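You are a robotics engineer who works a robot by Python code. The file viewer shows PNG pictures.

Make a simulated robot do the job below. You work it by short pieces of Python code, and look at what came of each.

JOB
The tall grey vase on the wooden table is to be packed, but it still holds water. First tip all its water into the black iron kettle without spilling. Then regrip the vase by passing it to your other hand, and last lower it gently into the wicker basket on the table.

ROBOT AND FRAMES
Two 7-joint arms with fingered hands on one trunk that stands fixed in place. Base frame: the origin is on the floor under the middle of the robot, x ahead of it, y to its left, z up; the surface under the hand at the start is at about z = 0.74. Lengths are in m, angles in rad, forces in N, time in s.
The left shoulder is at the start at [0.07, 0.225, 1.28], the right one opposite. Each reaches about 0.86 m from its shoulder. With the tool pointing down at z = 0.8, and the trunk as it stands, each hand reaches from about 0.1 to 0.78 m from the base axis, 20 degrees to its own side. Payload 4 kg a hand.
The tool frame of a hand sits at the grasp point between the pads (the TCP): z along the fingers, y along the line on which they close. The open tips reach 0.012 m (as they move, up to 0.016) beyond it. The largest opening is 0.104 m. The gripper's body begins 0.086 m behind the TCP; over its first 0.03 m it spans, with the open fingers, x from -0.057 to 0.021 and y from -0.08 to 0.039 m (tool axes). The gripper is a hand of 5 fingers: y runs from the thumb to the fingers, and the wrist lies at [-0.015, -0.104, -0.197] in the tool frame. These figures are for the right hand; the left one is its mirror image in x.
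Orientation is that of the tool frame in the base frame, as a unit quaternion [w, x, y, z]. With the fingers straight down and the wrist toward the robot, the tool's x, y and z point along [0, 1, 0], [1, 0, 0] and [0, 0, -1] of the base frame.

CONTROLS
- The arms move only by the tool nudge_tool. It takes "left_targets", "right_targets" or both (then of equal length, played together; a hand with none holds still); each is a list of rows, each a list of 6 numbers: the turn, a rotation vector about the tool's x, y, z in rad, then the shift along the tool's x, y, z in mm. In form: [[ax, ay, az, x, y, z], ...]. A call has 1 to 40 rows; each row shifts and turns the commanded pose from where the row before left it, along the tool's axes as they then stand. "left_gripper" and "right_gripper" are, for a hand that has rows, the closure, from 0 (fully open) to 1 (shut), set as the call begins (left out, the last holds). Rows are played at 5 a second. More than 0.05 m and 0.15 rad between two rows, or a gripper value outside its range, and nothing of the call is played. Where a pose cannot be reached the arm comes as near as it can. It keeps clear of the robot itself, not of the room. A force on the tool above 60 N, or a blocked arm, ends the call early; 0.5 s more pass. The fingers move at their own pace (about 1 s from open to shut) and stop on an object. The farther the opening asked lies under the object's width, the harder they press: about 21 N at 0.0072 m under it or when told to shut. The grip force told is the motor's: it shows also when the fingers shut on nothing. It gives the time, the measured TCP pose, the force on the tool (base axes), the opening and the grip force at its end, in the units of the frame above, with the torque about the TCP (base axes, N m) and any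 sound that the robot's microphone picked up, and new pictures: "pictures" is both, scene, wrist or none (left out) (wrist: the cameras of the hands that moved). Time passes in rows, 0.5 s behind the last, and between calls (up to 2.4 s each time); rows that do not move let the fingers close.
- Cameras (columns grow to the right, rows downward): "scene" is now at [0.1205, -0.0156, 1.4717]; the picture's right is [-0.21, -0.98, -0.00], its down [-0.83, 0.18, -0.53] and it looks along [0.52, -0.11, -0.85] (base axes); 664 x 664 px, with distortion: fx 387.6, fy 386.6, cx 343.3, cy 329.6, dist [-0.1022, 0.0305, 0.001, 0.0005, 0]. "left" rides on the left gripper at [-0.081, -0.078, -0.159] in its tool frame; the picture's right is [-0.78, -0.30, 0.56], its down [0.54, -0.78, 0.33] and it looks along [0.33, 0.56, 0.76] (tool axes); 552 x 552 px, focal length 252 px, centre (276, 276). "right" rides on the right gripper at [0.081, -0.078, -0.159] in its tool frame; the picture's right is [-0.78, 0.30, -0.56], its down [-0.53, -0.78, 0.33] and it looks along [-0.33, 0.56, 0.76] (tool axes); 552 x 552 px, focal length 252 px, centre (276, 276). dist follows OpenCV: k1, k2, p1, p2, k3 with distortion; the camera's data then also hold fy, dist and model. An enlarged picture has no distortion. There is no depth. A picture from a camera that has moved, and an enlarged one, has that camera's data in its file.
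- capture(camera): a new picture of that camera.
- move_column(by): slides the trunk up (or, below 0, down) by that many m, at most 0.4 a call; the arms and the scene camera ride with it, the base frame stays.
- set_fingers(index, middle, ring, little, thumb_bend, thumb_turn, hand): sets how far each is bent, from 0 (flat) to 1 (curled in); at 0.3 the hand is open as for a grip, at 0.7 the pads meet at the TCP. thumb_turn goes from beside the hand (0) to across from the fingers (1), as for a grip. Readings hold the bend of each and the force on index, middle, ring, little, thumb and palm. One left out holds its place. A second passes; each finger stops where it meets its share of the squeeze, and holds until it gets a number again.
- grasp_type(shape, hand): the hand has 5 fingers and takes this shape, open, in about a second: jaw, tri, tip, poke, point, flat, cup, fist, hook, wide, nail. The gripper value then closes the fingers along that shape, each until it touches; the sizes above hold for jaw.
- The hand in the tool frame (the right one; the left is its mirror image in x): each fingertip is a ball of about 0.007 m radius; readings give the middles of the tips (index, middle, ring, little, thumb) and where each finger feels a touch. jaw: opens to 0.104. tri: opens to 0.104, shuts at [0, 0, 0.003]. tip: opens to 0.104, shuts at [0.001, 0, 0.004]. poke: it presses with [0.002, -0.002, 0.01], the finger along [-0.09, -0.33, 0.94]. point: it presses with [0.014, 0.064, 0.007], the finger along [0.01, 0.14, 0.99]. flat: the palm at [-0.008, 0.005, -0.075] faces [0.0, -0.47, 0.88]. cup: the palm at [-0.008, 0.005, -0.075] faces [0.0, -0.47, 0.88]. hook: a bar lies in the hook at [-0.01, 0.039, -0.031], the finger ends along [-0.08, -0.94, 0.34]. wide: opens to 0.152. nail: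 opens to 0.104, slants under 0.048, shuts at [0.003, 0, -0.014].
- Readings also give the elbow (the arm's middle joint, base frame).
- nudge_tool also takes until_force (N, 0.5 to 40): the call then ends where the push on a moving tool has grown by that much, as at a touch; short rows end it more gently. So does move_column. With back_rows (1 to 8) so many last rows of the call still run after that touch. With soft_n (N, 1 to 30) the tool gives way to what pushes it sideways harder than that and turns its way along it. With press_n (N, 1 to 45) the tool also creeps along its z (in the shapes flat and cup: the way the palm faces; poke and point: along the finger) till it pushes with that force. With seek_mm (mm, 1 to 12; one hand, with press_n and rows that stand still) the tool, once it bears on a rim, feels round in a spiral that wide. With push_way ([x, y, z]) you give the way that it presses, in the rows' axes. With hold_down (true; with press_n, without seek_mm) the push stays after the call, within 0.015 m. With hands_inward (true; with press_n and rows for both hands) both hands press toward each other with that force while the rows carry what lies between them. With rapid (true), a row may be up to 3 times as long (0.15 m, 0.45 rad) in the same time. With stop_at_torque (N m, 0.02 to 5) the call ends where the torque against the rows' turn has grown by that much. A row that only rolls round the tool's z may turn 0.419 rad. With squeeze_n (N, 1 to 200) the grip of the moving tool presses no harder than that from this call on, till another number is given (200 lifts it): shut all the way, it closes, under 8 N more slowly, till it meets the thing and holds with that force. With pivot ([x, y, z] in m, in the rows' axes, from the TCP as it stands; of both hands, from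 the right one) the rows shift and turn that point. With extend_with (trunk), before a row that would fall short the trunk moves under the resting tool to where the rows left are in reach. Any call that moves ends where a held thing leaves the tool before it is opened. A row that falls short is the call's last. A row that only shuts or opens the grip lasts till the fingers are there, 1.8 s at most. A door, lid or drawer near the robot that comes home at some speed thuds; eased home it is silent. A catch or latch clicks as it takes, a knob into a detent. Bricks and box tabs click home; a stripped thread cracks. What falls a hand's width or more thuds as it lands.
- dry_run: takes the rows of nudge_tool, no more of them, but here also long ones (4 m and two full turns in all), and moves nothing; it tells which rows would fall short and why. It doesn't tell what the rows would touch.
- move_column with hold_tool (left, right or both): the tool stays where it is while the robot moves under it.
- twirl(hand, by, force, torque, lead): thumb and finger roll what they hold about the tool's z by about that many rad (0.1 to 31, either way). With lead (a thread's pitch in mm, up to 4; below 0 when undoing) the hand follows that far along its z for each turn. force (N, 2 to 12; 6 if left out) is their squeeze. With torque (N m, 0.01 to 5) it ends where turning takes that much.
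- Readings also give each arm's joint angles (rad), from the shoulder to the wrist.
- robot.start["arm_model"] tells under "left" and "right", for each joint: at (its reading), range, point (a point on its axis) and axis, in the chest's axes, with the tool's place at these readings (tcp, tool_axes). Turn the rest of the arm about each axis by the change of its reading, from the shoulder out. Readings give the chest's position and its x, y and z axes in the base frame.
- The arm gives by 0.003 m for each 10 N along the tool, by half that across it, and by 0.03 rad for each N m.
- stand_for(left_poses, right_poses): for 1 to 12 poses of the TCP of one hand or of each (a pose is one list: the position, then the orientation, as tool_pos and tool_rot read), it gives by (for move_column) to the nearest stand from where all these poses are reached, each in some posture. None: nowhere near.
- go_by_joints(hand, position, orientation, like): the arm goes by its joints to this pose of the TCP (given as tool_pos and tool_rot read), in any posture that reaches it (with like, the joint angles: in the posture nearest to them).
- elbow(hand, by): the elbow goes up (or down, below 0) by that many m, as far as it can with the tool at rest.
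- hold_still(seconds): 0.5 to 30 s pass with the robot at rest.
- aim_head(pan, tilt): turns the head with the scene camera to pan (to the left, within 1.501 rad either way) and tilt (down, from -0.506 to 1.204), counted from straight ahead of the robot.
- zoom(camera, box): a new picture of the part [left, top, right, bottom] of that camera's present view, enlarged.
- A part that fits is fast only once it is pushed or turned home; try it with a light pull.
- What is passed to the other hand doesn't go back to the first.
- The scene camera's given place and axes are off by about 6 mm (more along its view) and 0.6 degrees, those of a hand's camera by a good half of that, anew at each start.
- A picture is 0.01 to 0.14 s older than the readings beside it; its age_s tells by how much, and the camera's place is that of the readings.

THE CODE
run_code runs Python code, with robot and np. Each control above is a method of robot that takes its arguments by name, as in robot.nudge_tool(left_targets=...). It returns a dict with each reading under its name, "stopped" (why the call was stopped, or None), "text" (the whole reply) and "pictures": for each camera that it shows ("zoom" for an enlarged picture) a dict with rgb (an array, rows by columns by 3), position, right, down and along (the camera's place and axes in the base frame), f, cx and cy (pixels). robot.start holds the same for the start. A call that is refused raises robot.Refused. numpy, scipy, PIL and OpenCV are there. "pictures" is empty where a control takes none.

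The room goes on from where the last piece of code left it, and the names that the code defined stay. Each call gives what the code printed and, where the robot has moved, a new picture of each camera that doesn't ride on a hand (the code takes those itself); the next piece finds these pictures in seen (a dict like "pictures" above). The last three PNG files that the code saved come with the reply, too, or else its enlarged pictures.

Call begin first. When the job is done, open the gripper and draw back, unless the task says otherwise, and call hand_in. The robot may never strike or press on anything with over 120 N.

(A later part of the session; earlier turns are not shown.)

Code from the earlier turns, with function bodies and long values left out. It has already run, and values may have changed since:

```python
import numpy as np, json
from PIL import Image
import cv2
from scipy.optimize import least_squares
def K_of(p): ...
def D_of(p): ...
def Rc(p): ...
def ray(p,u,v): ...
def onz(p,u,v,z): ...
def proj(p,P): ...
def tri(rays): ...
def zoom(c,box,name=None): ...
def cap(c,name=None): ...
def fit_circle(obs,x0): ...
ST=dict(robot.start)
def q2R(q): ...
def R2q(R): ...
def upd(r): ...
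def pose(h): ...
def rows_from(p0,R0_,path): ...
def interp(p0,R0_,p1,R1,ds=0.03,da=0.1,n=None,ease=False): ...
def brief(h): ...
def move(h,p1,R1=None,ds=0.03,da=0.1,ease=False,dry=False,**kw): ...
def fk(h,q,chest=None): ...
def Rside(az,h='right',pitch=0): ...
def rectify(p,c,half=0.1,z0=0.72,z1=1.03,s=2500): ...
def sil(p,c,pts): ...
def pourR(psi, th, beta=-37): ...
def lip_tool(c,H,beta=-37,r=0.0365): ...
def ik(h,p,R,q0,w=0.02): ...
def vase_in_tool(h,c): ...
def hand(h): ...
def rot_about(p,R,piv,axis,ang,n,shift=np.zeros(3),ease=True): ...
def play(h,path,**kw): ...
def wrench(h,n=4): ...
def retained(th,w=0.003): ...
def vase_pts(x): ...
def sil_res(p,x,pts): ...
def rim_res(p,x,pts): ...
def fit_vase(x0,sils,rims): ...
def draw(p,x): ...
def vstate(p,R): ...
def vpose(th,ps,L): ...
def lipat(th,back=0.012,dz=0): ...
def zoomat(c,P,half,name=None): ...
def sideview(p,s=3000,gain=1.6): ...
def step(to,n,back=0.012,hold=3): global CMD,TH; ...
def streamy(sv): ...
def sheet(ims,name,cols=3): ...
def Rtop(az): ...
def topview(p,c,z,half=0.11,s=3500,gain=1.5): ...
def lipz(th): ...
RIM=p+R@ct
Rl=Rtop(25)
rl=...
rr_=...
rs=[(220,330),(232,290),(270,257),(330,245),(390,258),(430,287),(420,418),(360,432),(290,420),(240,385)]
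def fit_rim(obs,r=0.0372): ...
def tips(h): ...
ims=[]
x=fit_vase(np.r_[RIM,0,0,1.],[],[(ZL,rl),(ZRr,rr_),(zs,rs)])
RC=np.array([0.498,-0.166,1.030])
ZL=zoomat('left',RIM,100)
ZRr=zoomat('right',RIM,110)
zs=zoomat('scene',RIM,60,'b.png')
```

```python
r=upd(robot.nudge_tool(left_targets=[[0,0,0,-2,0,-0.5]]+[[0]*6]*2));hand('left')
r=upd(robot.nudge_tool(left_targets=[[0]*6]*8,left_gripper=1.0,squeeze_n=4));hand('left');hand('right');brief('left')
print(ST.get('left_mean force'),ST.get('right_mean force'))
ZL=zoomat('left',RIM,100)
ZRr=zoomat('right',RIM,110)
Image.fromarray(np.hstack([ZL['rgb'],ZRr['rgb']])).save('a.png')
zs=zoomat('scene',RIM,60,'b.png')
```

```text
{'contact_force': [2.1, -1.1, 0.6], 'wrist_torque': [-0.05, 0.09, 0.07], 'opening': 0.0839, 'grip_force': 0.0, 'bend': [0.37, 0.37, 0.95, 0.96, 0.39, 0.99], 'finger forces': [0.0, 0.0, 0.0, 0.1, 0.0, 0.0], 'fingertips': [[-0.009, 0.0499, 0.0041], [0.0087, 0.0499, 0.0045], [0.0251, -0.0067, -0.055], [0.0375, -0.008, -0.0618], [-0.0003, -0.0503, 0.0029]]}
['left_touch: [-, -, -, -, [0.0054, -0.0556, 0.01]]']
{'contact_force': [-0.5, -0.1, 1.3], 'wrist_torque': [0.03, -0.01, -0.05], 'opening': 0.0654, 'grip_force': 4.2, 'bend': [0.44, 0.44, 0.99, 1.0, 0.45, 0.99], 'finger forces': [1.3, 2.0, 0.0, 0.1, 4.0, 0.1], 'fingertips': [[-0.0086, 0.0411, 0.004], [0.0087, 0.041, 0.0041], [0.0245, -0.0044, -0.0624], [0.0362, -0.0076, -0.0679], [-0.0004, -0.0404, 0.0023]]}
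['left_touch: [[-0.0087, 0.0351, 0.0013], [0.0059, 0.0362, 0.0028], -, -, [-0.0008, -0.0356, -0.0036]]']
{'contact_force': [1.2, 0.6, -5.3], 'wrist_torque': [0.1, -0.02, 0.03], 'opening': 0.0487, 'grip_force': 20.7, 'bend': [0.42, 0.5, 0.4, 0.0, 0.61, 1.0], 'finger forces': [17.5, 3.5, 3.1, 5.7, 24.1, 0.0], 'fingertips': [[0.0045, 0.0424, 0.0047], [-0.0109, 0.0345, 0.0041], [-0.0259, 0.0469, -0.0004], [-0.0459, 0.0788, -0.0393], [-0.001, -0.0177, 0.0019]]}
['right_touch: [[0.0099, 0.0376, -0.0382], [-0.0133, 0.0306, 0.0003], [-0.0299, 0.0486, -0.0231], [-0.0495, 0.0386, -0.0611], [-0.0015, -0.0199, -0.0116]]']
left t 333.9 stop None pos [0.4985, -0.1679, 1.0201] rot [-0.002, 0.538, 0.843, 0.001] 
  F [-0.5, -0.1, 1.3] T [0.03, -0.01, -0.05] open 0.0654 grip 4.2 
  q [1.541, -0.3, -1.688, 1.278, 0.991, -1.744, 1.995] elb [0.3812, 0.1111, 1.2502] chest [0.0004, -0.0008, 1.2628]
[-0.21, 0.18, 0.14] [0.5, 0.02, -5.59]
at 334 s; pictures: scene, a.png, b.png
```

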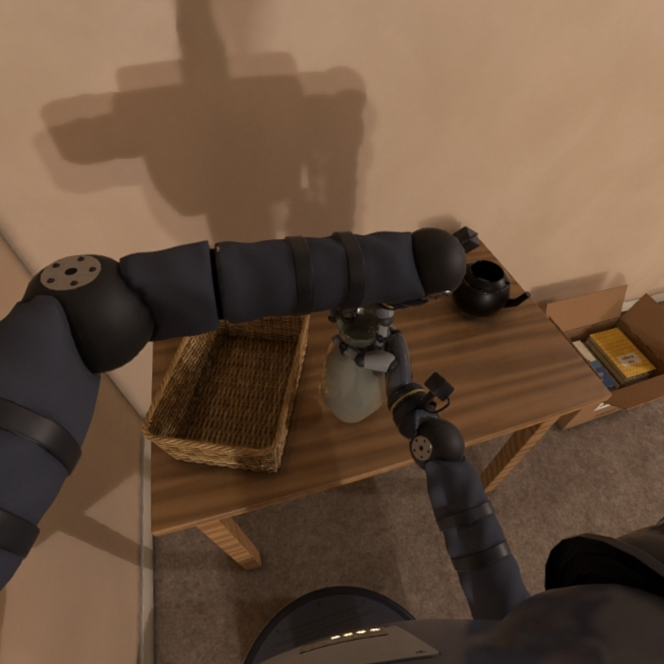

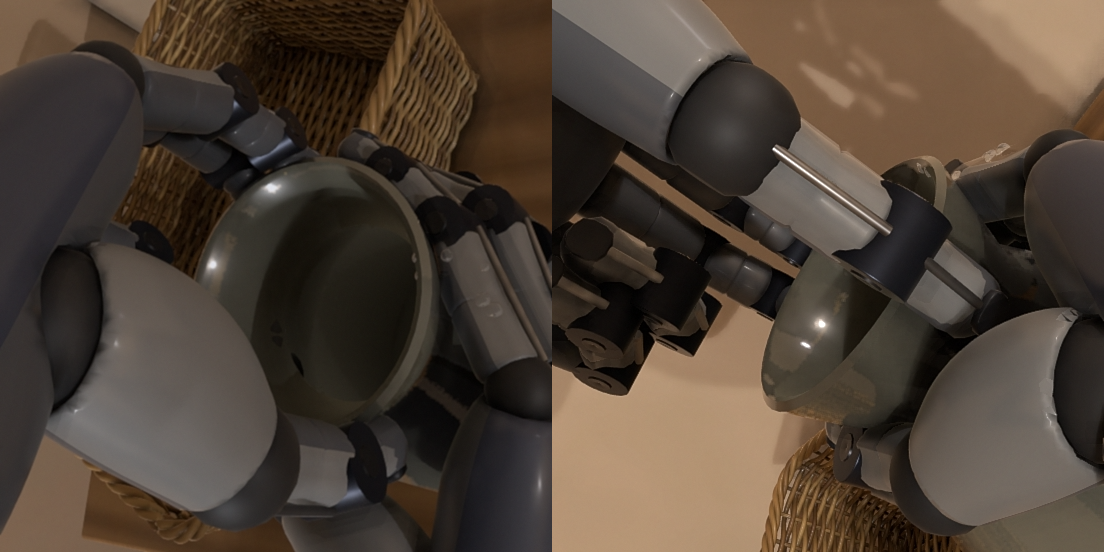

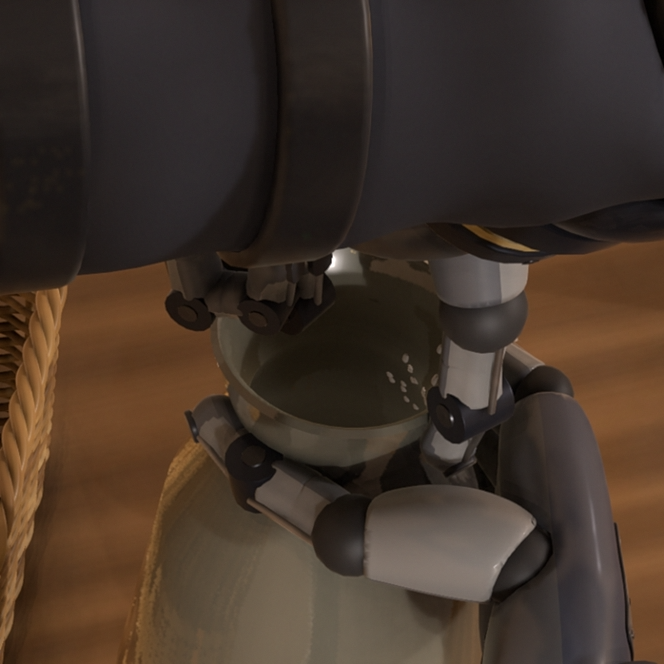

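```python
r=upd(robot.nudge_tool(left_targets=[[0]*6]*4,left_gripper=0.285));hand('left')
for i in range(5):
    r=upd(robot.nudge_tool(left_targets=[[0,0,0,0,0,2]]))
    tch=[l for l in r['text'].split('\n') if l.startswith('left_touch')]
    print(ST['left_tool_pos'],ST['left_finger forces'],ST['left_contact_force'],ST['left_wrist_torque'],ST['stopped'],tch)
    if max(ST['left_finger forces'])>0.8 or ST['stopped'] or abs(ST['left_wrist_torque'][1])>0.07 or ST['left_contact_force'][2]>2:break
hand('left');hand('right')
ZL=zoomat('left',RIM,100)
ZRr=zoomat('right',RIM,110)
Image.fromarray(np.hstack([ZL['rgb'],ZRr['rgb']])).save('a.png')
zs=zoomat('scene',RIM,60,'b.png')
```

```text
{'contact_force': [-0.1, 0.5, 0.7], 'wrist_torque': [0.04, 0.0, 0.01], 'opening': 0.0746, 'grip_force': 0.0, 'bend': [0.41, 0.41, 0.95, 0.96, 0.42, 0.99], 'finger forces': [0.0, 0.0, 0.0, 0.1, 0.0, 0.0], 'fingertips': [[-0.0089, 0.0438, 0.0042], [0.0092, 0.0441, 0.004], [0.0242, -0.0061, -0.0559], [0.0372, -0.0065, -0.0624], [0.0, -0.0449, 0.0032]]}
[]
[0.4984, -0.1675, 1.017] [0.0, 0.0, 0.0, 0.0, 0.0, 0.1] [-0.1, -0.4, 0.1] [0.0, 0.0, 0.02] None []
[0.499, -0.168, 1.0147] [0.0, 0.0, 0.0, 0.1, 0.0, 0.0] [-1.0, -0.2, -1.1] [0.01, -0.01, 0.0] None []
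[0.4992, -0.1676, 1.0126] [0.0, 0.0, 0.0, 0.0, 0.1, 0.1] [0.0, -0.1, 0.5] [0.02, 0.01, -0.01] None []
[0.4994, -0.1682, 1.0132] [0.1, 0.0, 0.1, 0.1, 0.0, 0.0] [-0.5, -0.4, -0.6] [-0.03, -0.01, 0.05] None []
[0.4987, -0.169, 1.0104] [0.0, 0.0, 0.0, 0.1, 0.0, 0.1] [0.6, -0.6, -0.2] [0.04, 0.0, 0.02] None []
{'contact_force': [0.6, -0.6, -0.2], 'wrist_torque': [0.04, 0.0, 0.02], 'opening': 0.0746, 'grip_force': 0.0, 'bend': [0.41, 0.41, 0.95, 0.96, 0.42, 0.99], 'finger forces': [0.0, 0.0, 0.0, 0.1, 0.0, 0.1], 'fingertips': [[-0.0089, 0.0438, 0.0042], [0.0092, 0.0441, 0.004], [0.0249, -0.0073, -0.0556], [0.036, -0.0075, -0.0616], [0.0, -0.0449, 0.0032]]}
[]
{'contact_force': [-0.1, -0.1, -6.6], 'wrist_torque': [0.1, -0.11, -0.06], 'opening': 0.0481, 'grip_force': 21.2, 'bend': [0.42, 0.5, 0.4, 0.0, 0.61, 1.0], 'finger forces': [15.5, 3.5, 2.8, 8.3, 25.1, 0.0], 'fingertips': [[0.0045, 0.0424, 0.0047], [-0.0109, 0.0345, 0.0041], [-0.0259, 0.0469, -0.0004], [-0.0458, 0.078, -0.038], [-0.002, -0.0171, 0.0021]]}
['right_touch: [[0.0108, 0.037, -0.039], [-0.0128, 0.0308, 0.0005], [-0.0293, 0.0436, -0.0056], [-0.049, 0.0392, -0.0601], [-0.002, -0.0211, -0.0129]]']
at 339 s; pictures: scene, a.png, b.png
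```

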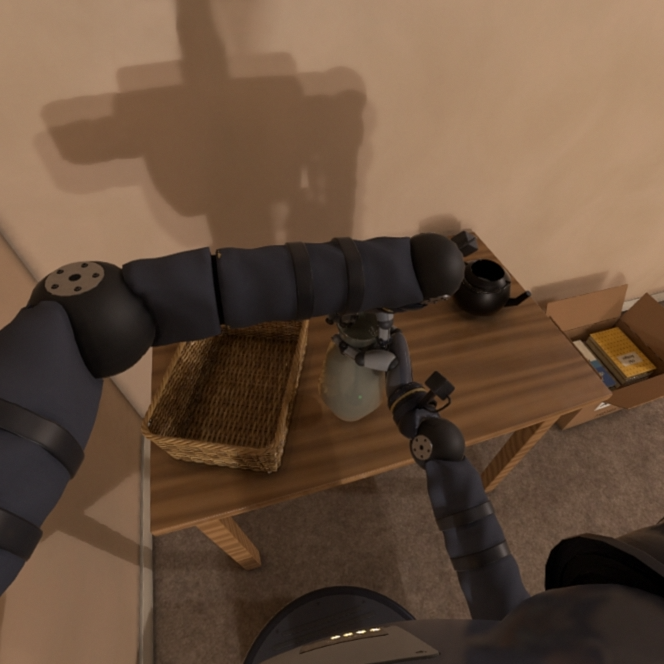

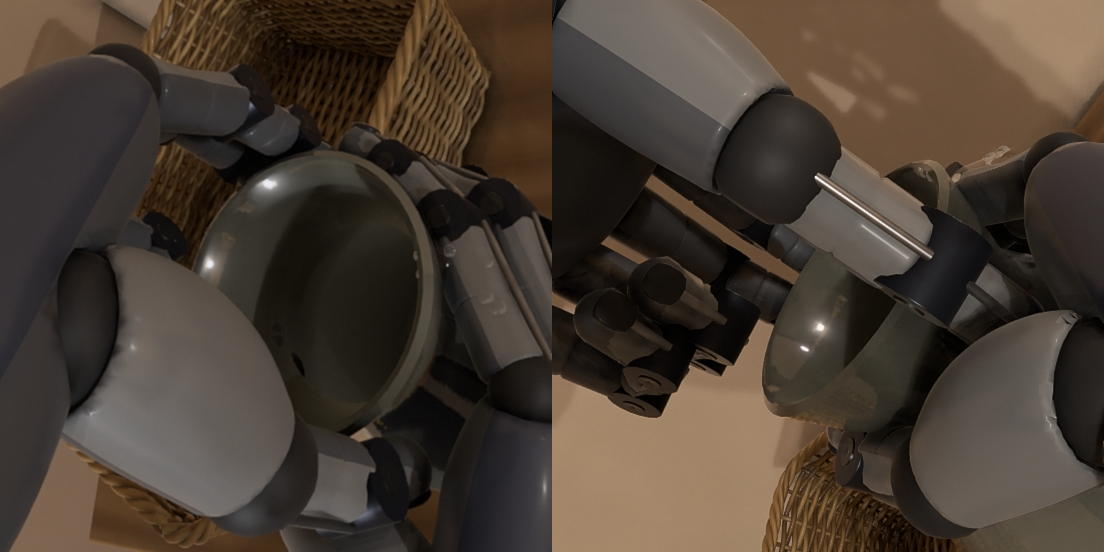

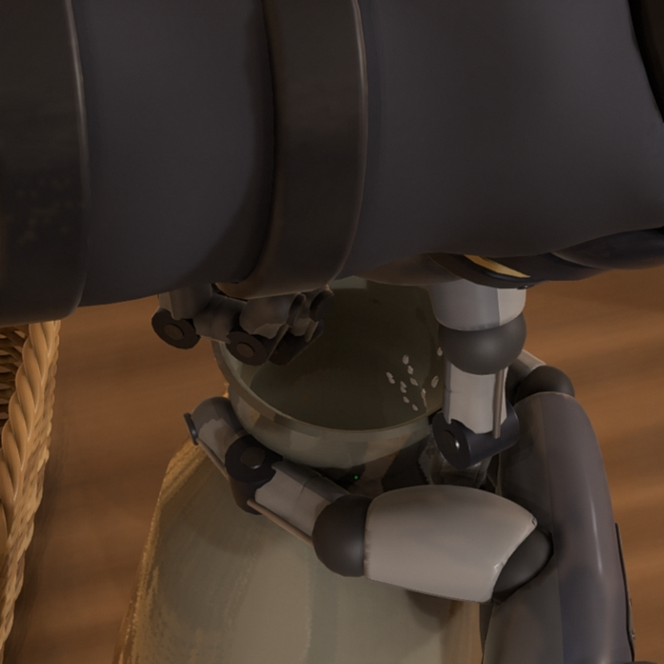

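```python
r=upd(robot.nudge_tool(left_targets=[[0]*6]*7,left_gripper=1.0,squeeze_n=4));hand('left')
print(ST.get('left_mean force'),ST.get('right_mean force'))
r=upd(robot.nudge_tool(left_targets=[[0]*6]*8,left_gripper=1.0,squeeze_n=200));hand('left');hand('right');brief('left')
print(ST.get('left_mean force'),ST.get('right_mean force'))
ZL=zoomat('left',RIM,100)
ZRr=zoomat('right',RIM,110)
Image.fromarray(np.hstack([ZL['rgb'],ZRr['rgb']])).save('a.png')
```

```text
{'contact_force': [-0.8, -0.3, -0.3], 'wrist_torque': [-0.01, 0.0, 0.07], 'opening': 0.0606, 'grip_force': 4.4, 'bend': [0.46, 0.46, 1.0, 1.0, 0.47, 1.0], 'finger forces': [2.0, 2.2, 0.1, 0.0, 4.6, 0.0], 'fingertips': [[-0.0091, 0.0387, 0.0045], [0.0088, 0.0379, 0.0037], [0.0251, -0.0055, -0.0621], [0.0357, -0.0069, -0.0672], [0.0003, -0.0385, 0.0033]]}
['left_touch: [[-0.0089, 0.0334, 0.003], [0.0066, 0.0327, 0.0029], -, -, [-0.0014, -0.034, -0.0064]]']
[-0.33, 0.47, 0.14] [0.25, -0.18, -5.59]
{'contact_force': [-1.9, 0.8, -0.1], 'wrist_torque': [0.06, -0.04, 0.05], 'opening': 0.0556, 'grip_force': 21.2, 'bend': [0.47, 0.47, 1.0, 1.0, 0.5, 1.0], 'finger forces': [11.8, 10.7, 0.0, 0.1, 23.7, 0.0], 'fingertips': [[-0.0092, 0.0363, 0.0046], [0.0091, 0.0366, 0.0036], [0.0245, -0.0041, -0.0646], [0.0372, -0.005, -0.07], [0.0009, -0.0362, 0.0034]]}
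['left_touch: [[-0.0092, 0.0318, 0.003], [0.0069, 0.0329, 0.0034], -, -, [-0.0016, -0.0321, -0.0025]]']
{'contact_force': [1.0, -0.7, -4.2], 'wrist_torque': [0.06, -0.03, 0.01], 'opening': 0.0481, 'grip_force': 20.7, 'bend': [0.42, 0.5, 0.4, 0.0, 0.61, 1.0], 'finger forces': [16.7, 3.4, 3.1, 6.3, 23.6, 0.0], 'fingertips': [[0.0045, 0.0424, 0.0047], [-0.0109, 0.0345, 0.0041], [-0.0259, 0.0469, -0.0004], [-0.0464, 0.0792, -0.0397], [-0.002, -0.0171, 0.0021]]}
['right_touch: [[0.0109, 0.0381, -0.0394], [-0.0135, 0.031, 0.0004], [-0.0304, 0.0492, -0.0232], [-0.0489, 0.0391, -0.0609], [-0.0017, -0.0191, -0.0118]]']
left t 342.4 stop None pos [0.4992, -0.1683, 1.0095] rot [-0.002, 0.537, 0.844, 0.001] 
  F [-1.9, 0.8, -0.1] T [0.06, -0.04, 0.05] open 0.0556 grip 21.2 
  q [1.518, -0.3, -1.688, 1.271, 0.969, -1.744, 1.993] elb [0.3806, 0.1067, 1.2411] chest [0.0009, 0.0003, 1.2608]
[-1.16, 0.1, 0.24] [1.64, -0.4, -4.73]
at 342 s; pictures: scene, a.png
```

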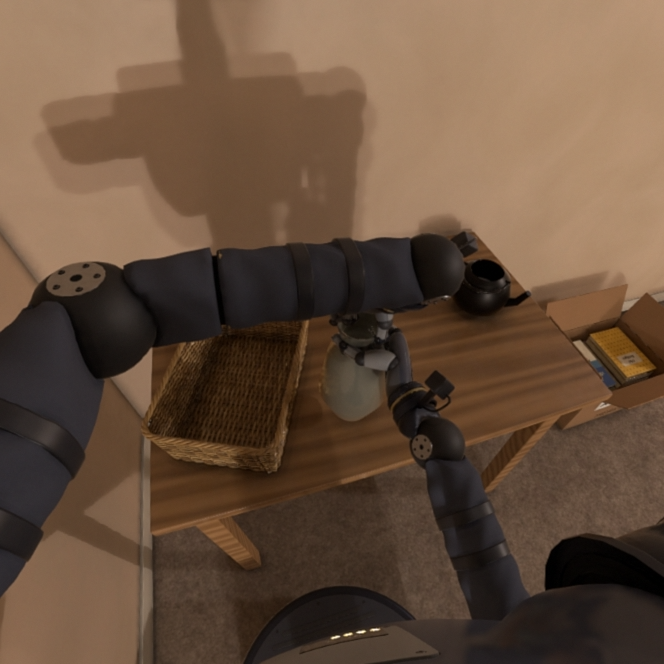

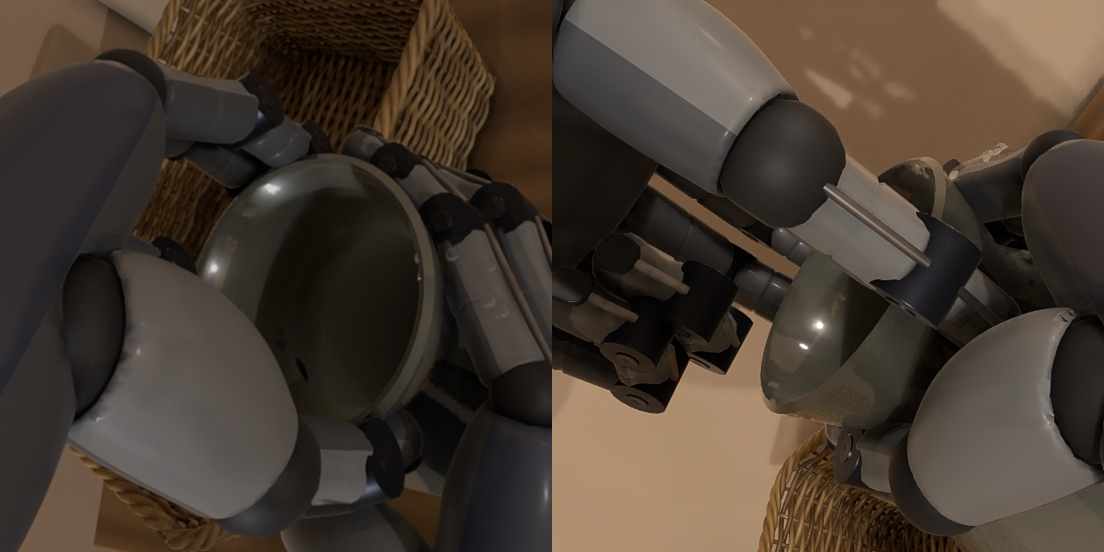

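```python
def bothF(): print('L',ST.get('left_mean force'),'R',ST.get('right_mean force'),ST['stopped'])
r=upd(robot.nudge_tool(right_targets=[[0]*6]*4,right_gripper=1.0,squeeze_n=6));bothF();hand('left')
r=upd(robot.nudge_tool(right_targets=[[0]*6]*4,right_gripper=1.0,squeeze_n=2));bothF();hand('left');hand('right')
r=upd(robot.nudge_tool(right_targets=[[0]*6]*5,right_gripper=0.56));bothF();hand('left');hand('right')
Z1=zoomat('left',RIM,100)
r=upd(robot.hold_still(seconds=4));bothF();hand('left')
Z2=zoomat('left',RIM,100)
Image.fromarray(np.hstack([ZL['rgb'],Z1['rgb'],Z2['rgb']])).save('a.png')
zs=zoomat('scene',RIM-np.array([0,0,0.08]),90,'b.png')
```

```text
L [-1.34, 0.74, 0.13] R [1.11, -0.61, -4.22] None
{'contact_force': [0.0, 0.1, 0.7], 'wrist_torque': [0.03, 0.01, 0.05], 'opening': 0.0555, 'grip_force': 21.6, 'bend': [0.47, 0.47, 1.0, 1.0, 0.5, 1.0], 'finger forces': [11.7, 11.1, 0.1, 0.0, 23.5, 0.1], 'fingertips': [[-0.0092, 0.0363, 0.0046], [0.0091, 0.0366, 0.0036], [0.0245, -0.0041, -0.0646], [0.0372, -0.005, -0.07], [0.0009, -0.0362, 0.0034]]}
['left_touch: [[-0.0086, 0.0324, 0.003], [0.0075, 0.0337, 0.0026], -, -, [-0.0004, -0.0315, -0.0029]]']
L [-0.74, 0.9, -0.2] R [0.75, -0.69, -3.74] None
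{'contact_force': [-0.7, 1.5, 0.4], 'wrist_torque': [0.05, 0.0, 0.04], 'opening': 0.0554, 'grip_force': 20.8, 'bend': [0.47, 0.47, 1.0, 1.0, 0.51, 1.0], 'finger forces': [11.7, 11.2, 0.0, 0.1, 23.3, 0.1], 'fingertips': [[-0.0097, 0.0372, 0.0042], [0.0091, 0.0366, 0.0036], [0.0245, -0.0041, -0.0646], [0.0372, -0.005, -0.07], [0.0009, -0.0362, 0.0034]]}
['left_touch: [[-0.0077, 0.0329, 0.0029], [0.0071, 0.0332, 0.003], -, -, [-0.0007, -0.032, -0.0026]]']
{'contact_force': [0.7, -1.4, -2.6], 'wrist_torque': [0.05, -0.02, -0.02], 'opening': 0.0521, 'grip_force': 2.6, 'bend': [0.37, 0.47, 0.39, 0.0, 0.47, 1.0], 'finger forces': [1.9, 0.0, 0.4, 1.6, 3.2, 0.0], 'fingertips': [[0.0065, 0.05, 0.0046], [-0.0114, 0.0367, 0.0043], [-0.0267, 0.0485, -0.0005], [-0.046, 0.0776, -0.0391], [-0.0022, -0.0186, 0.0035]]}
['right_touch: [[0.0113, 0.0385, -0.0381], -, [-0.031, 0.0482, -0.0216], [-0.0497, 0.0378, -0.0594], [-0.0011, -0.0204, -0.0109]]']
L [-2.15, 2.54, -0.09] R [1.81, -2.55, -1.53] None
{'contact_force': [-2.7, 3.0, -0.8], 'wrist_torque': [0.03, 0.08, 0.01], 'opening': 0.0563, 'grip_force': 21.0, 'bend': [0.47, 0.47, 1.0, 1.0, 0.51, 1.0], 'finger forces': [12.2, 11.4, 0.0, 0.0, 24.0, 0.0], 'fingertips': [[-0.0077, 0.037, 0.0039], [0.0091, 0.0366, 0.0036], [0.0245, -0.0041, -0.0646], [0.0372, -0.005, -0.07], [0.0009, -0.0362, 0.0034]]}
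['left_touch: [[-0.008, 0.0333, 0.0039], [0.0076, 0.033, 0.0026], -, -, [-0.0008, -0.032, -0.0014]]']
{'contact_force': [2.9, -2.7, -0.5], 'wrist_torque': [-0.02, -0.09, 0.09], 'opening': 0.0775, 'grip_force': 0.0, 'bend': [0.3, 0.44, 0.43, 0.0, 0.44, 0.99], 'finger forces': [0.8, 0.1, 3.2, 0.1, 0.0, 0.0], 'fingertips': [[0.0071, 0.0589, 0.0027], [-0.0104, 0.0408, 0.0042], [-0.0276, 0.0434, 0.0003], [-0.0463, 0.0781, -0.0378], [-0.0009, -0.0422, 0.0022]]}
['right_touch: [[0.0114, 0.0362, -0.0376], -, [-0.0302, 0.0395, -0.0048], -, -]']
L [-3.06, 4.21, -0.03] R [2.99, -4.2, -0.08] None
{'contact_force': [-2.3, 4.0, 0.4], 'wrist_torque': [0.09, 0.05, -0.01], 'opening': 0.0562, 'grip_force': 20.5, 'bend': [0.47, 0.47, 1.0, 1.0, 0.51, 1.0], 'finger forces': [12.3, 11.6, 0.0, 0.0, 23.6, 0.0], 'fingertips': [[-0.0077, 0.037, 0.0039], [0.0091, 0.0366, 0.0036], [0.0245, -0.0041, -0.0646], [0.0372, -0.005, -0.07], [0.0011, -0.0367, 0.0037]]}
['left_touch: [[-0.0087, 0.0321, 0.003], [0.0076, 0.0329, 0.0034], -, -, [-0.0003, -0.0331, -0.003]]']
at 353 s; pictures: scene, a.png, b.png
```

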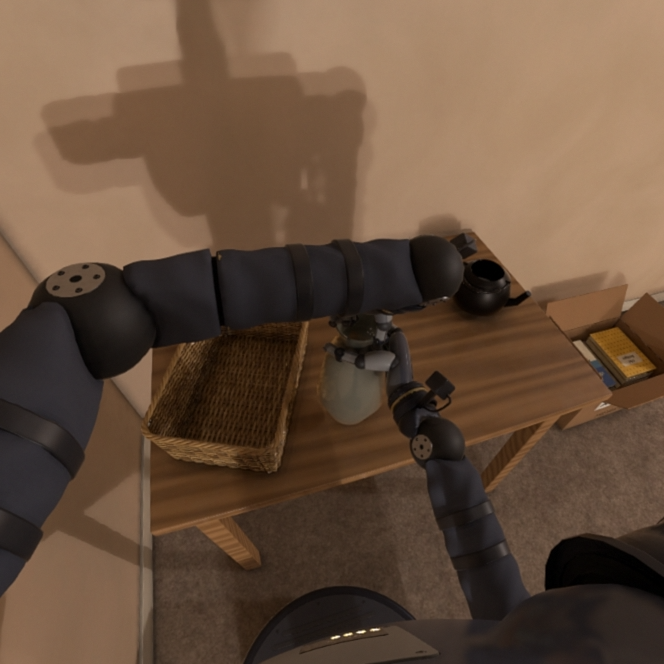

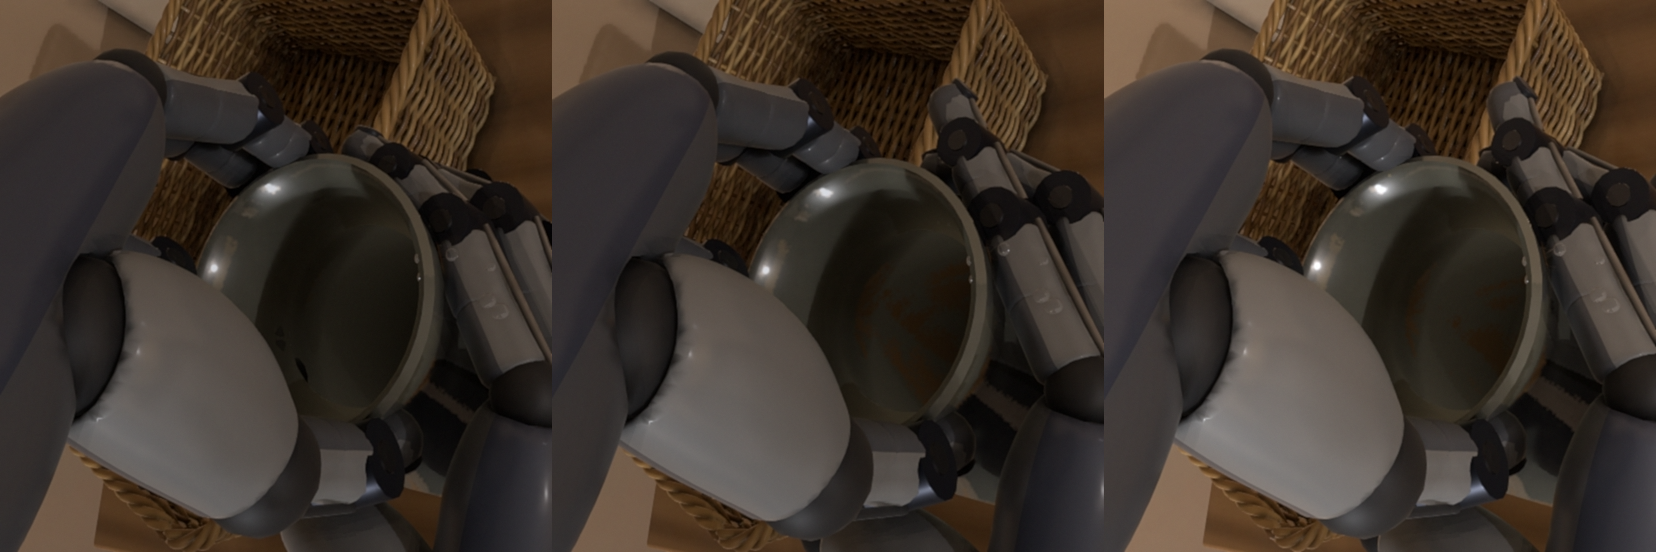

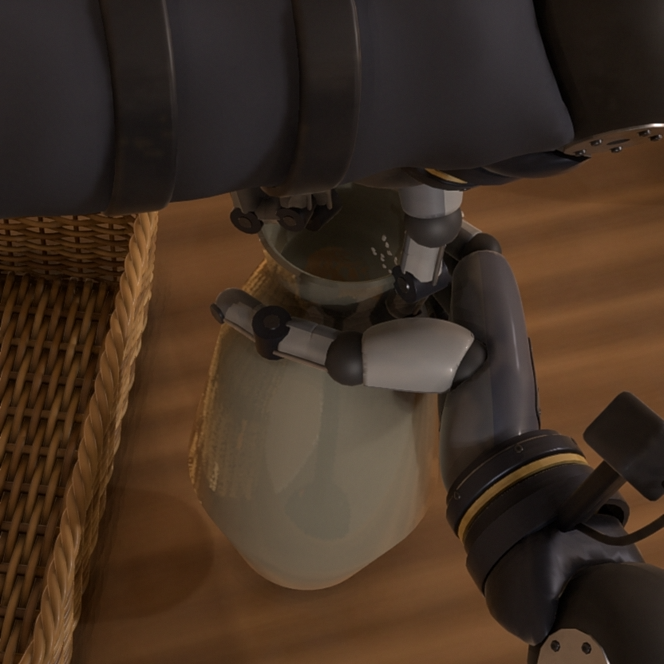

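```python
r=upd(robot.nudge_tool(right_targets=[[0]*6]*4,right_gripper=0.35));bothF();hand('left');hand('right')
r=upd(robot.nudge_tool(right_targets=[[0]*6]*4,right_gripper=0.1));bothF();hand('left');hand('right')
r=upd(robot.nudge_tool(right_targets=[[0,0,0,-1,1.5,-1.5]]*2+[[0]*6]*4));bothF();hand('left');hand('right')
print(r['text'])
Z1=zoomat('left',RIM,100,'a.png')
RH=cap('right','b.png')
zs=zoomat('scene',RIM-np.array([0,0,0.12]),90,'c.png')
```

```text
L [0.0, 0.56, -0.34] R [0.12, -0.64, 0.23] None
{'contact_force': [-1.4, 0.4, 0.2], 'wrist_torque': [-0.03, 0.02, 0.02], 'opening': 0.0554, 'grip_force': 21.1, 'bend': [0.47, 0.47, 1.0, 1.0, 0.52, 1.0], 'finger forces': [12.2, 9.8, 0.0, 0.0, 23.0, 0.0], 'fingertips': [[-0.0097, 0.0375, 0.0039], [0.0101, 0.0373, 0.0035], [0.0245, -0.0041, -0.0646], [0.0372, -0.005, -0.07], [0.0, -0.0359, 0.003]]}
['left_touch: [[-0.008, 0.0334, 0.0027], [0.0075, 0.0336, 0.0026], -, -, [-0.001, -0.0319, -0.0032]]']
{'contact_force': [0.2, -0.8, 0.0], 'wrist_torque': [-0.04, -0.02, 0.01], 'opening': 0.1005, 'grip_force': 0.0, 'bend': [0.33, 0.32, 0.32, 0.0, 0.33, 0.97], 'finger forces': [0.3, 0.1, 0.2, 0.4, 0.1, 0.0], 'fingertips': [[0.0063, 0.0556, 0.0035], [-0.012, 0.056, 0.0037], [-0.0274, 0.0564, -0.0007], [-0.0458, 0.0783, -0.0376], [-0.0003, -0.0564, 0.0012]]}
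[]
L [0.04, 0.59, -0.19] R [-0.08, -0.48, 0.2] None
{'contact_force': [-0.2, 0.4, 0.2], 'wrist_torque': [-0.04, 0.0, 0.04], 'opening': 0.0554, 'grip_force': 21.0, 'bend': [0.47, 0.47, 1.0, 1.0, 0.52, 1.0], 'finger forces': [12.4, 10.9, 0.0, 0.0, 23.4, 0.0], 'fingertips': [[-0.0097, 0.0375, 0.0039], [0.0087, 0.0369, 0.0043], [0.0245, -0.0041, -0.0646], [0.0372, -0.005, -0.07], [0.0, -0.0359, 0.003]]}
['left_touch: [[-0.0084, 0.033, 0.0026], [0.0075, 0.033, 0.0031], -, -, [-0.001, -0.0316, -0.0028]]']
{'contact_force': [-0.2, 0.1, 0.5], 'wrist_torque': [0.0, -0.01, 0.0], 'opening': 0.1392, 'grip_force': 0.1, 'bend': [0.2, 0.21, 0.19, 0.0, 0.0, 1.0], 'finger forces': [0.0, 0.0, 0.0, 0.2, 0.0, 0.0], 'fingertips': [[0.0061, 0.0747, -0.0085], [-0.0113, 0.0747, -0.0071], [-0.0269, 0.0761, -0.0103], [-0.0459, 0.078, -0.0382], [-0.0004, -0.0756, -0.0078]]}
[]
L [-0.03, 0.23, -0.08] R [-0.22, -0.07, 0.38] None
{'contact_force': [0.6, 0.3, -0.3], 'wrist_torque': [-0.01, 0.0, -0.01], 'opening': 0.0553, 'grip_force': 20.8, 'bend': [0.47, 0.47, 1.0, 1.0, 0.52, 1.0], 'finger forces': [12.1, 11.8, 0.0, 0.1, 23.6, 0.1], 'fingertips': [[-0.0097, 0.0375, 0.0039], [0.0087, 0.0369, 0.0043], [0.0245, -0.0041, -0.0646], [0.0372, -0.005, -0.07], [0.0, -0.0359, 0.003]]}
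['left_touch: [[-0.0085, 0.0326, 0.0027], [0.0076, 0.0336, 0.003], -, -, [0.0003, -0.0322, -0.0017]]']
{'contact_force': [0.7, -0.1, -0.6], 'wrist_torque': [0.06, -0.02, -0.03], 'opening': 0.1392, 'grip_force': 0.1, 'bend': [0.2, 0.21, 0.19, 0.0, 0.0, 1.0], 'finger forces': [0.1, 0.0, 0.1, 0.0, 0.0, 0.0], 'fingertips': [[0.0061, 0.0747, -0.0085], [-0.0113, 0.0747, -0.0071], [-0.0269, 0.0761, -0.0103], [-0.0459, 0.078, -0.0382], [-0.0004, -0.0756, -0.0078]]}
[]
t: 360.2
left_tool_pos: [0.4984, -0.1672, 1.0075]
left_tool_rot: [-0.002, 0.538, 0.843, 0.0]
left_contact_force: [0.6, 0.3, -0.3]
left_mean force: [-0.03, 0.23, -0.08]
left_wrist_torque: [-0.01, 0.0, -0.01]
left_opening: 0.0553
left_grip_force: 20.8
left_shape: tri
left_bend: [0.47, 0.47, 1.0, 1.0, 0.52, 1.0]
left_finger forces: [12.1, 11.8, 0.0, 0.1, 23.6, 0.1]
left_fingertips: [[-0.0097, 0.0375, 0.0039], [0.0087, 0.0369, 0.0043], [0.0245, -0.0041, -0.0646], [0.0372, -0.005, -0.07], [0.0, -0.0359, 0.003]]
left_touch: [[-0.0085, 0.0326, 0.0027], [0.0076, 0.0336, 0.003], -, -, [0.0003, -0.0322, -0.0017]]
left_joint angles: [1.517, -0.298, -1.688, 1.272, 0.967, -1.74, 1.993]
left_elbow: [0.3786, 0.107, 1.2414]
right_tool_pos: [0.5127, -0.1481, 0.9971]
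right_tool_rot: [-0.278, 0.648, 0.264, 0.658]
right_contact_force: [0.7, -0.1, -0.6]
right_mean force: [-0.22, -0.07, 0.38]
right_wrist_torque: [0.06, -0.02, -0.03]
right_opening: 0.1392
right_grip_force: 0.1
right_shape: wide
right_bend: [0.2, 0.21, 0.19, 0.0, 0.0, 1.0]
right_finger forces: [0.1, 0.0, 0.1, 0.0, 0.0, 0.0]
right_fingertips: [[0.0061, 0.0747, -0.0085], [-0.0113, 0.0747, -0.0071], [-0.0269, 0.0761, -0.0103], [-0.0459, 0.078, -0.0382], [-0.0004, -0.0756, -0.0078]]
right_joint angles: [-0.305, -0.009, -0.033, 2.068, 0.55, -0.215, 1.035]
right_elbow: [-0.0092, -0.219, 0.9405]
right joints allow a turn about the tool's z of: [0.175, -5.236]
trunk travel left (down, up): [-0.755, 0.185]
chest position: [0.001, 0.0003, 1.2607]
chest axes: [[1.0, 0.0, -0.0007], [0.0, 1.0, 0.0004], [0.0007, -0.0004, 1.0]]
head pan, tilt: [-0.3, 0.85]
at 360 s; pictures: scene, a.png, b.png, c.png
```

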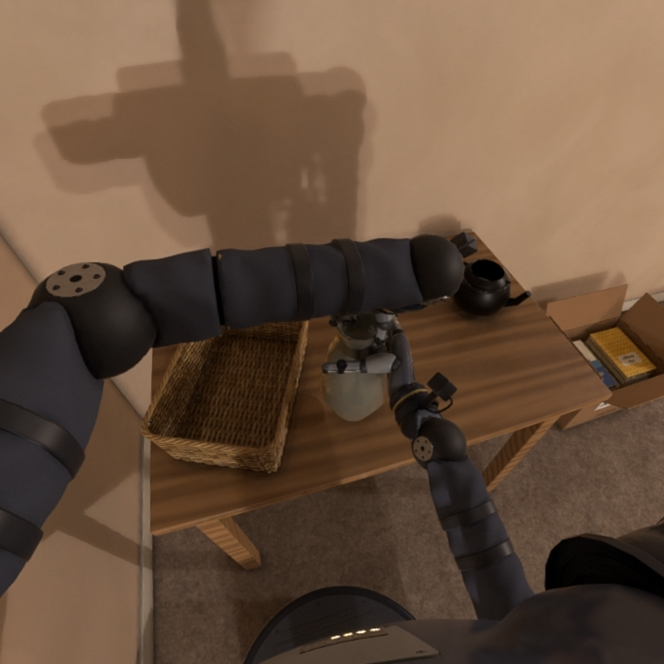

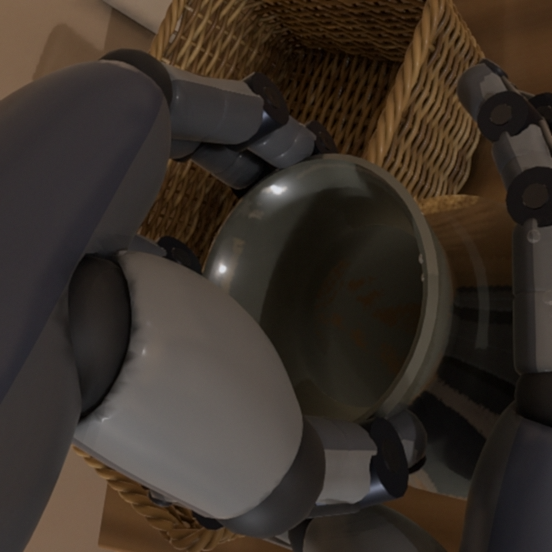

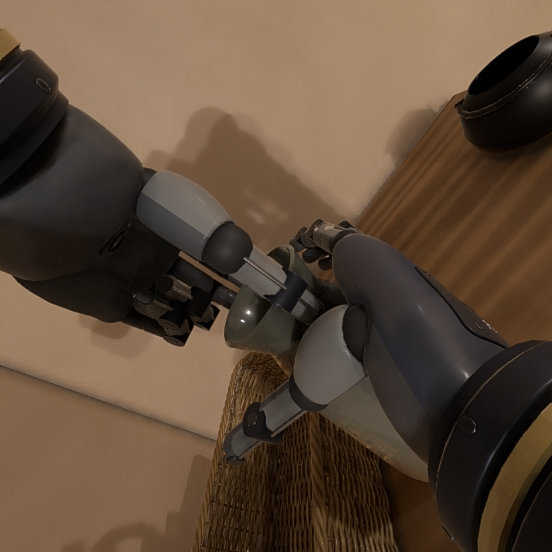

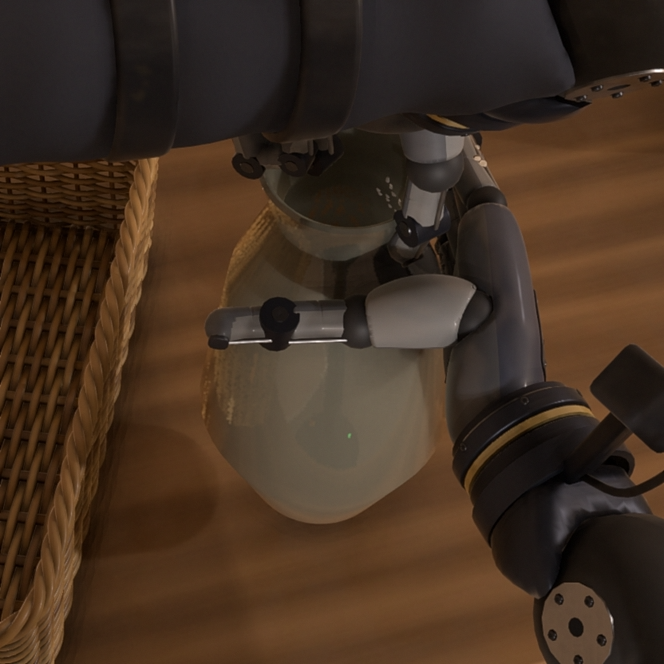

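```python
r=upd(robot.nudge_tool(right_targets=[[0,0,0,0,0.5,-4]]*4+[[0,0,0,0,1,-10]]*8));bothF();hand('left');brief('right')
r=move('right',[0.42,-0.36,0.86],Rside(80),ds=0.02,ease=True)
r=upd(robot.hold_still(seconds=3));bothF();hand('left')
RH=cap('right','a.png')
p,R=pose('left')
ZV=zoomat('right',p-np.array([0,0,0.11]),150)
Image.fromarray(rectify(ZV,p[:2],z0=0.72,z1=1.08,s=2200)).save('b.png')
Z2=zoomat('left',RIM,100)
Image.fromarray(np.hstack([Z1['rgb'],Z2['rgb']])).save('c.png')
```

```text
L [-0.03, 0.23, -0.08] R [-0.22, -0.07, 0.38] None
{'contact_force': [1.2, -0.5, 0.9], 'wrist_torque': [-0.02, 0.01, 0.02], 'opening': 0.0554, 'grip_force': 21.0, 'bend': [0.47, 0.47, 1.0, 1.0, 0.52, 1.0], 'finger forces': [12.2, 11.4, 0.1, 0.1, 23.4, 0.0], 'fingertips': [[-0.0097, 0.0375, 0.0039], [0.0087, 0.0369, 0.0043], [0.0245, -0.0041, -0.0646], [0.0372, -0.005, -0.07], [-0.0003, -0.0356, 0.003]]}
['left_touch: [[-0.0091, 0.0329, 0.0026], [0.0068, 0.033, 0.0031], -, -, [-0.0004, -0.0316, -0.0016]]']
right t 363.2 stop None pos [0.4506, -0.2239, 0.9951] rot [-0.278, 0.648, 0.264, 0.658] 
  F [0.6, 0.1, 0.1] T [0.01, 0.0, 0.01] open 0.1392 grip 0.1 
  q [-0.527, 0.283, 0.056, 2.171, 0.735, -0.059, 1.131] elb [-0.0686, -0.3178, 0.9759] chest [0.001, 0.0004, 1.2607]
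err mm [0.3 0.7 0.4] rad [-0.004   0.0003 -0.0057]
right t 366.4 stop None pos [0.4203, -0.3593, 0.8604] rot [-0.452, 0.544, 0.454, 0.542] 
  F [0.9, 0.0, -0.3] T [-0.01, -0.03, -0.05] open 0.1392 grip 0.0 
  q [-0.017, 1.044, -0.738, 1.155, 0.283, 1.091, 2.14] elb [0.0834, -0.502, 1.0788] chest [0.001, 0.0001, 1.2608]
L [0.15, 0.06, -0.05] R [-0.18, -0.04, -0.01] None
{'contact_force': [0.3, -0.4, -0.4], 'wrist_torque': [-0.03, 0.01, 0.01], 'opening': 0.0557, 'grip_force': 20.9, 'bend': [0.47, 0.47, 1.0, 1.0, 0.52, 1.0], 'finger forces': [11.5, 12.1, 0.1, 0.0, 23.4, 0.0], 'fingertips': [[-0.0097, 0.0375, 0.0039], [0.0087, 0.0369, 0.0043], [0.0245, -0.0041, -0.0646], [0.0372, -0.005, -0.07], [0.0001, -0.0359, 0.0027]]}
['left_touch: [[-0.0089, 0.0325, 0.003], [0.0068, 0.033, 0.003], -, -, [0.0002, -0.032, -0.0026]]']
at 369 s; pictures: scene, a.png, b.png, c.png
```

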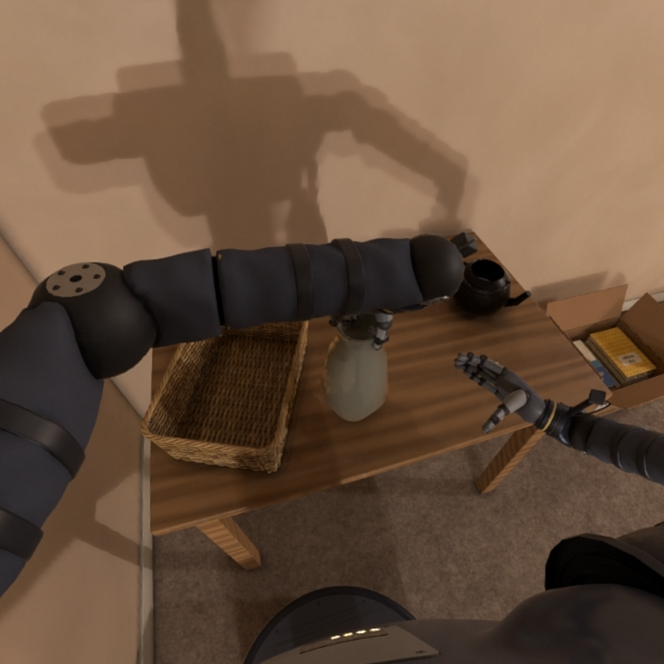

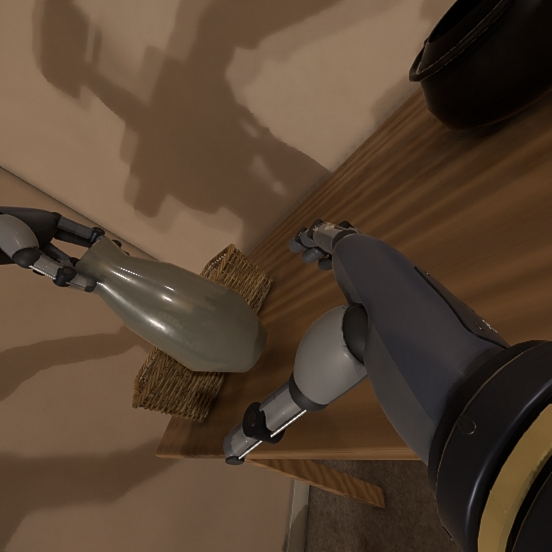

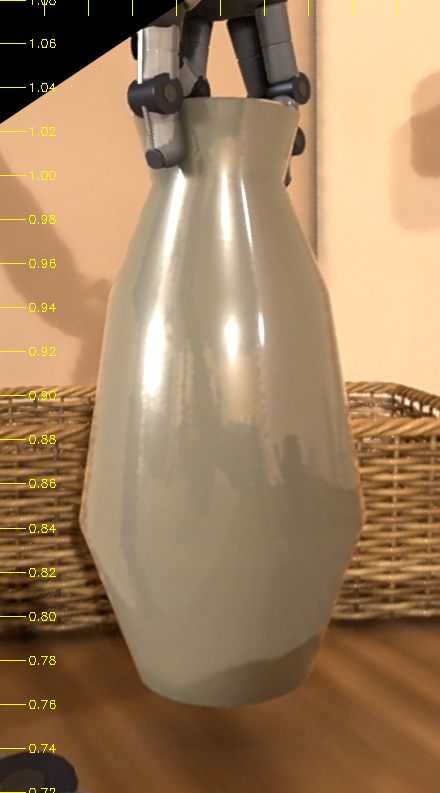

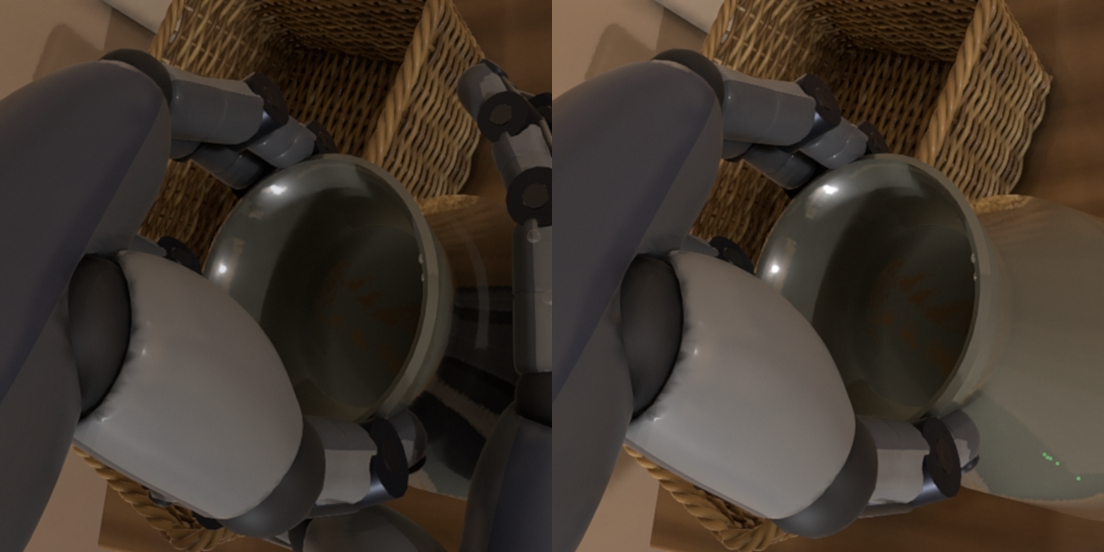

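```python
r=move('right',[0.42,-0.36,1.02],Rside(80),ds=0.03,ease=True)
p,R=pose('left')
r=move('left',[p[0],p[1]+0.005,1.185],Rl,ds=0.012,ease=True);hand('left')
r=upd(robot.aim_head(pan=0.05,tilt=0.85))
BK=np.array([[0.7807,0.074,0.893],[0.7007,-0.1228,0.893],[0.4082,0.0026,0.893],[0.4984,0.2043,0.893]])
BC=BK.mean(0);print(BC)
def overlay(Z,name):
    im=Z['rgb'].copy()
    cv2.polylines(im,[proj(Z,BK).round().astype(np.int32)],True,(0,255,0),1)
    u,v=proj(Z,[BC[0],BC[1],0.748])[0];cv2.circle(im,(int(u),int(v)),4,(255,0,0),-1)
    Image.fromarray(im).save(name)
ZB1=zoomat('scene',BC-np.array([0,0,0.04]),150);overlay(ZB1,'a.png')
LB=cap('left');overlay(LB,'b.png')
RB=cap('right');overlay(RB,'c.png')
```

```text
err mm [ 0.6  0.4 -0.1] rad [ 0.002  -0.0002  0.0003]
right t 371.5 stop None pos [0.4206, -0.3596, 1.0199] rot [-0.455, 0.541, 0.454, 0.542] 
  F [-0.2, 1.1, 0.6] T [-0.01, -0.02, -0.01] open 0.1392 grip 0.2 
  q [-0.288, 1.559, -0.579, 1.691, 0.724, 0.983, 2.0] elb [0.0854, -0.556, 1.2419] chest [0.0009, 0.0, 1.2607]
err mm [ 1.3 -2.   1.8] rad [ 0.0006 -0.0028  0.0001]
left t 376.4 stop None pos [0.4996, -0.1644, 1.1868] rot [0.001, 0.537, 0.843, 0.001] 
  F [0.1, 0.3, -5.6] T [0.01, 0.04, 0.0] open 0.0557 grip 20.7 
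  q [1.93, -0.281, -1.562, 1.232, 1.309, -1.822, 1.868] elb [0.3613, 0.1144, 1.3692] chest [0.0009, 0.0001, 1.2604]
{'contact_force': [0.1, 0.3, -5.6], 'wrist_torque': [0.01, 0.04, 0.0], 'opening': 0.0557, 'grip_force': 20.7, 'bend': [0.47, 0.47, 1.0, 1.0, 0.53, 1.0], 'finger forces': [11.6, 11.7, 0.0, 0.0, 23.1, 0.1], 'fingertips': [[-0.0097, 0.0375, 0.0039], [0.0087, 0.0369, 0.0043], [0.0245, -0.0041, -0.0646], [0.0372, -0.005, -0.07], [0.0001, -0.0359, 0.0027]]}
['left_touch: [[-0.0091, 0.0327, 0.0031], [0.0067, 0.0337, 0.0029], -, -, [-0.0005, -0.0317, -0.0014]]']
[0.597  0.0395 0.893 ]
at 378 s; pictures: scene, a.png, b.png, c.png
```

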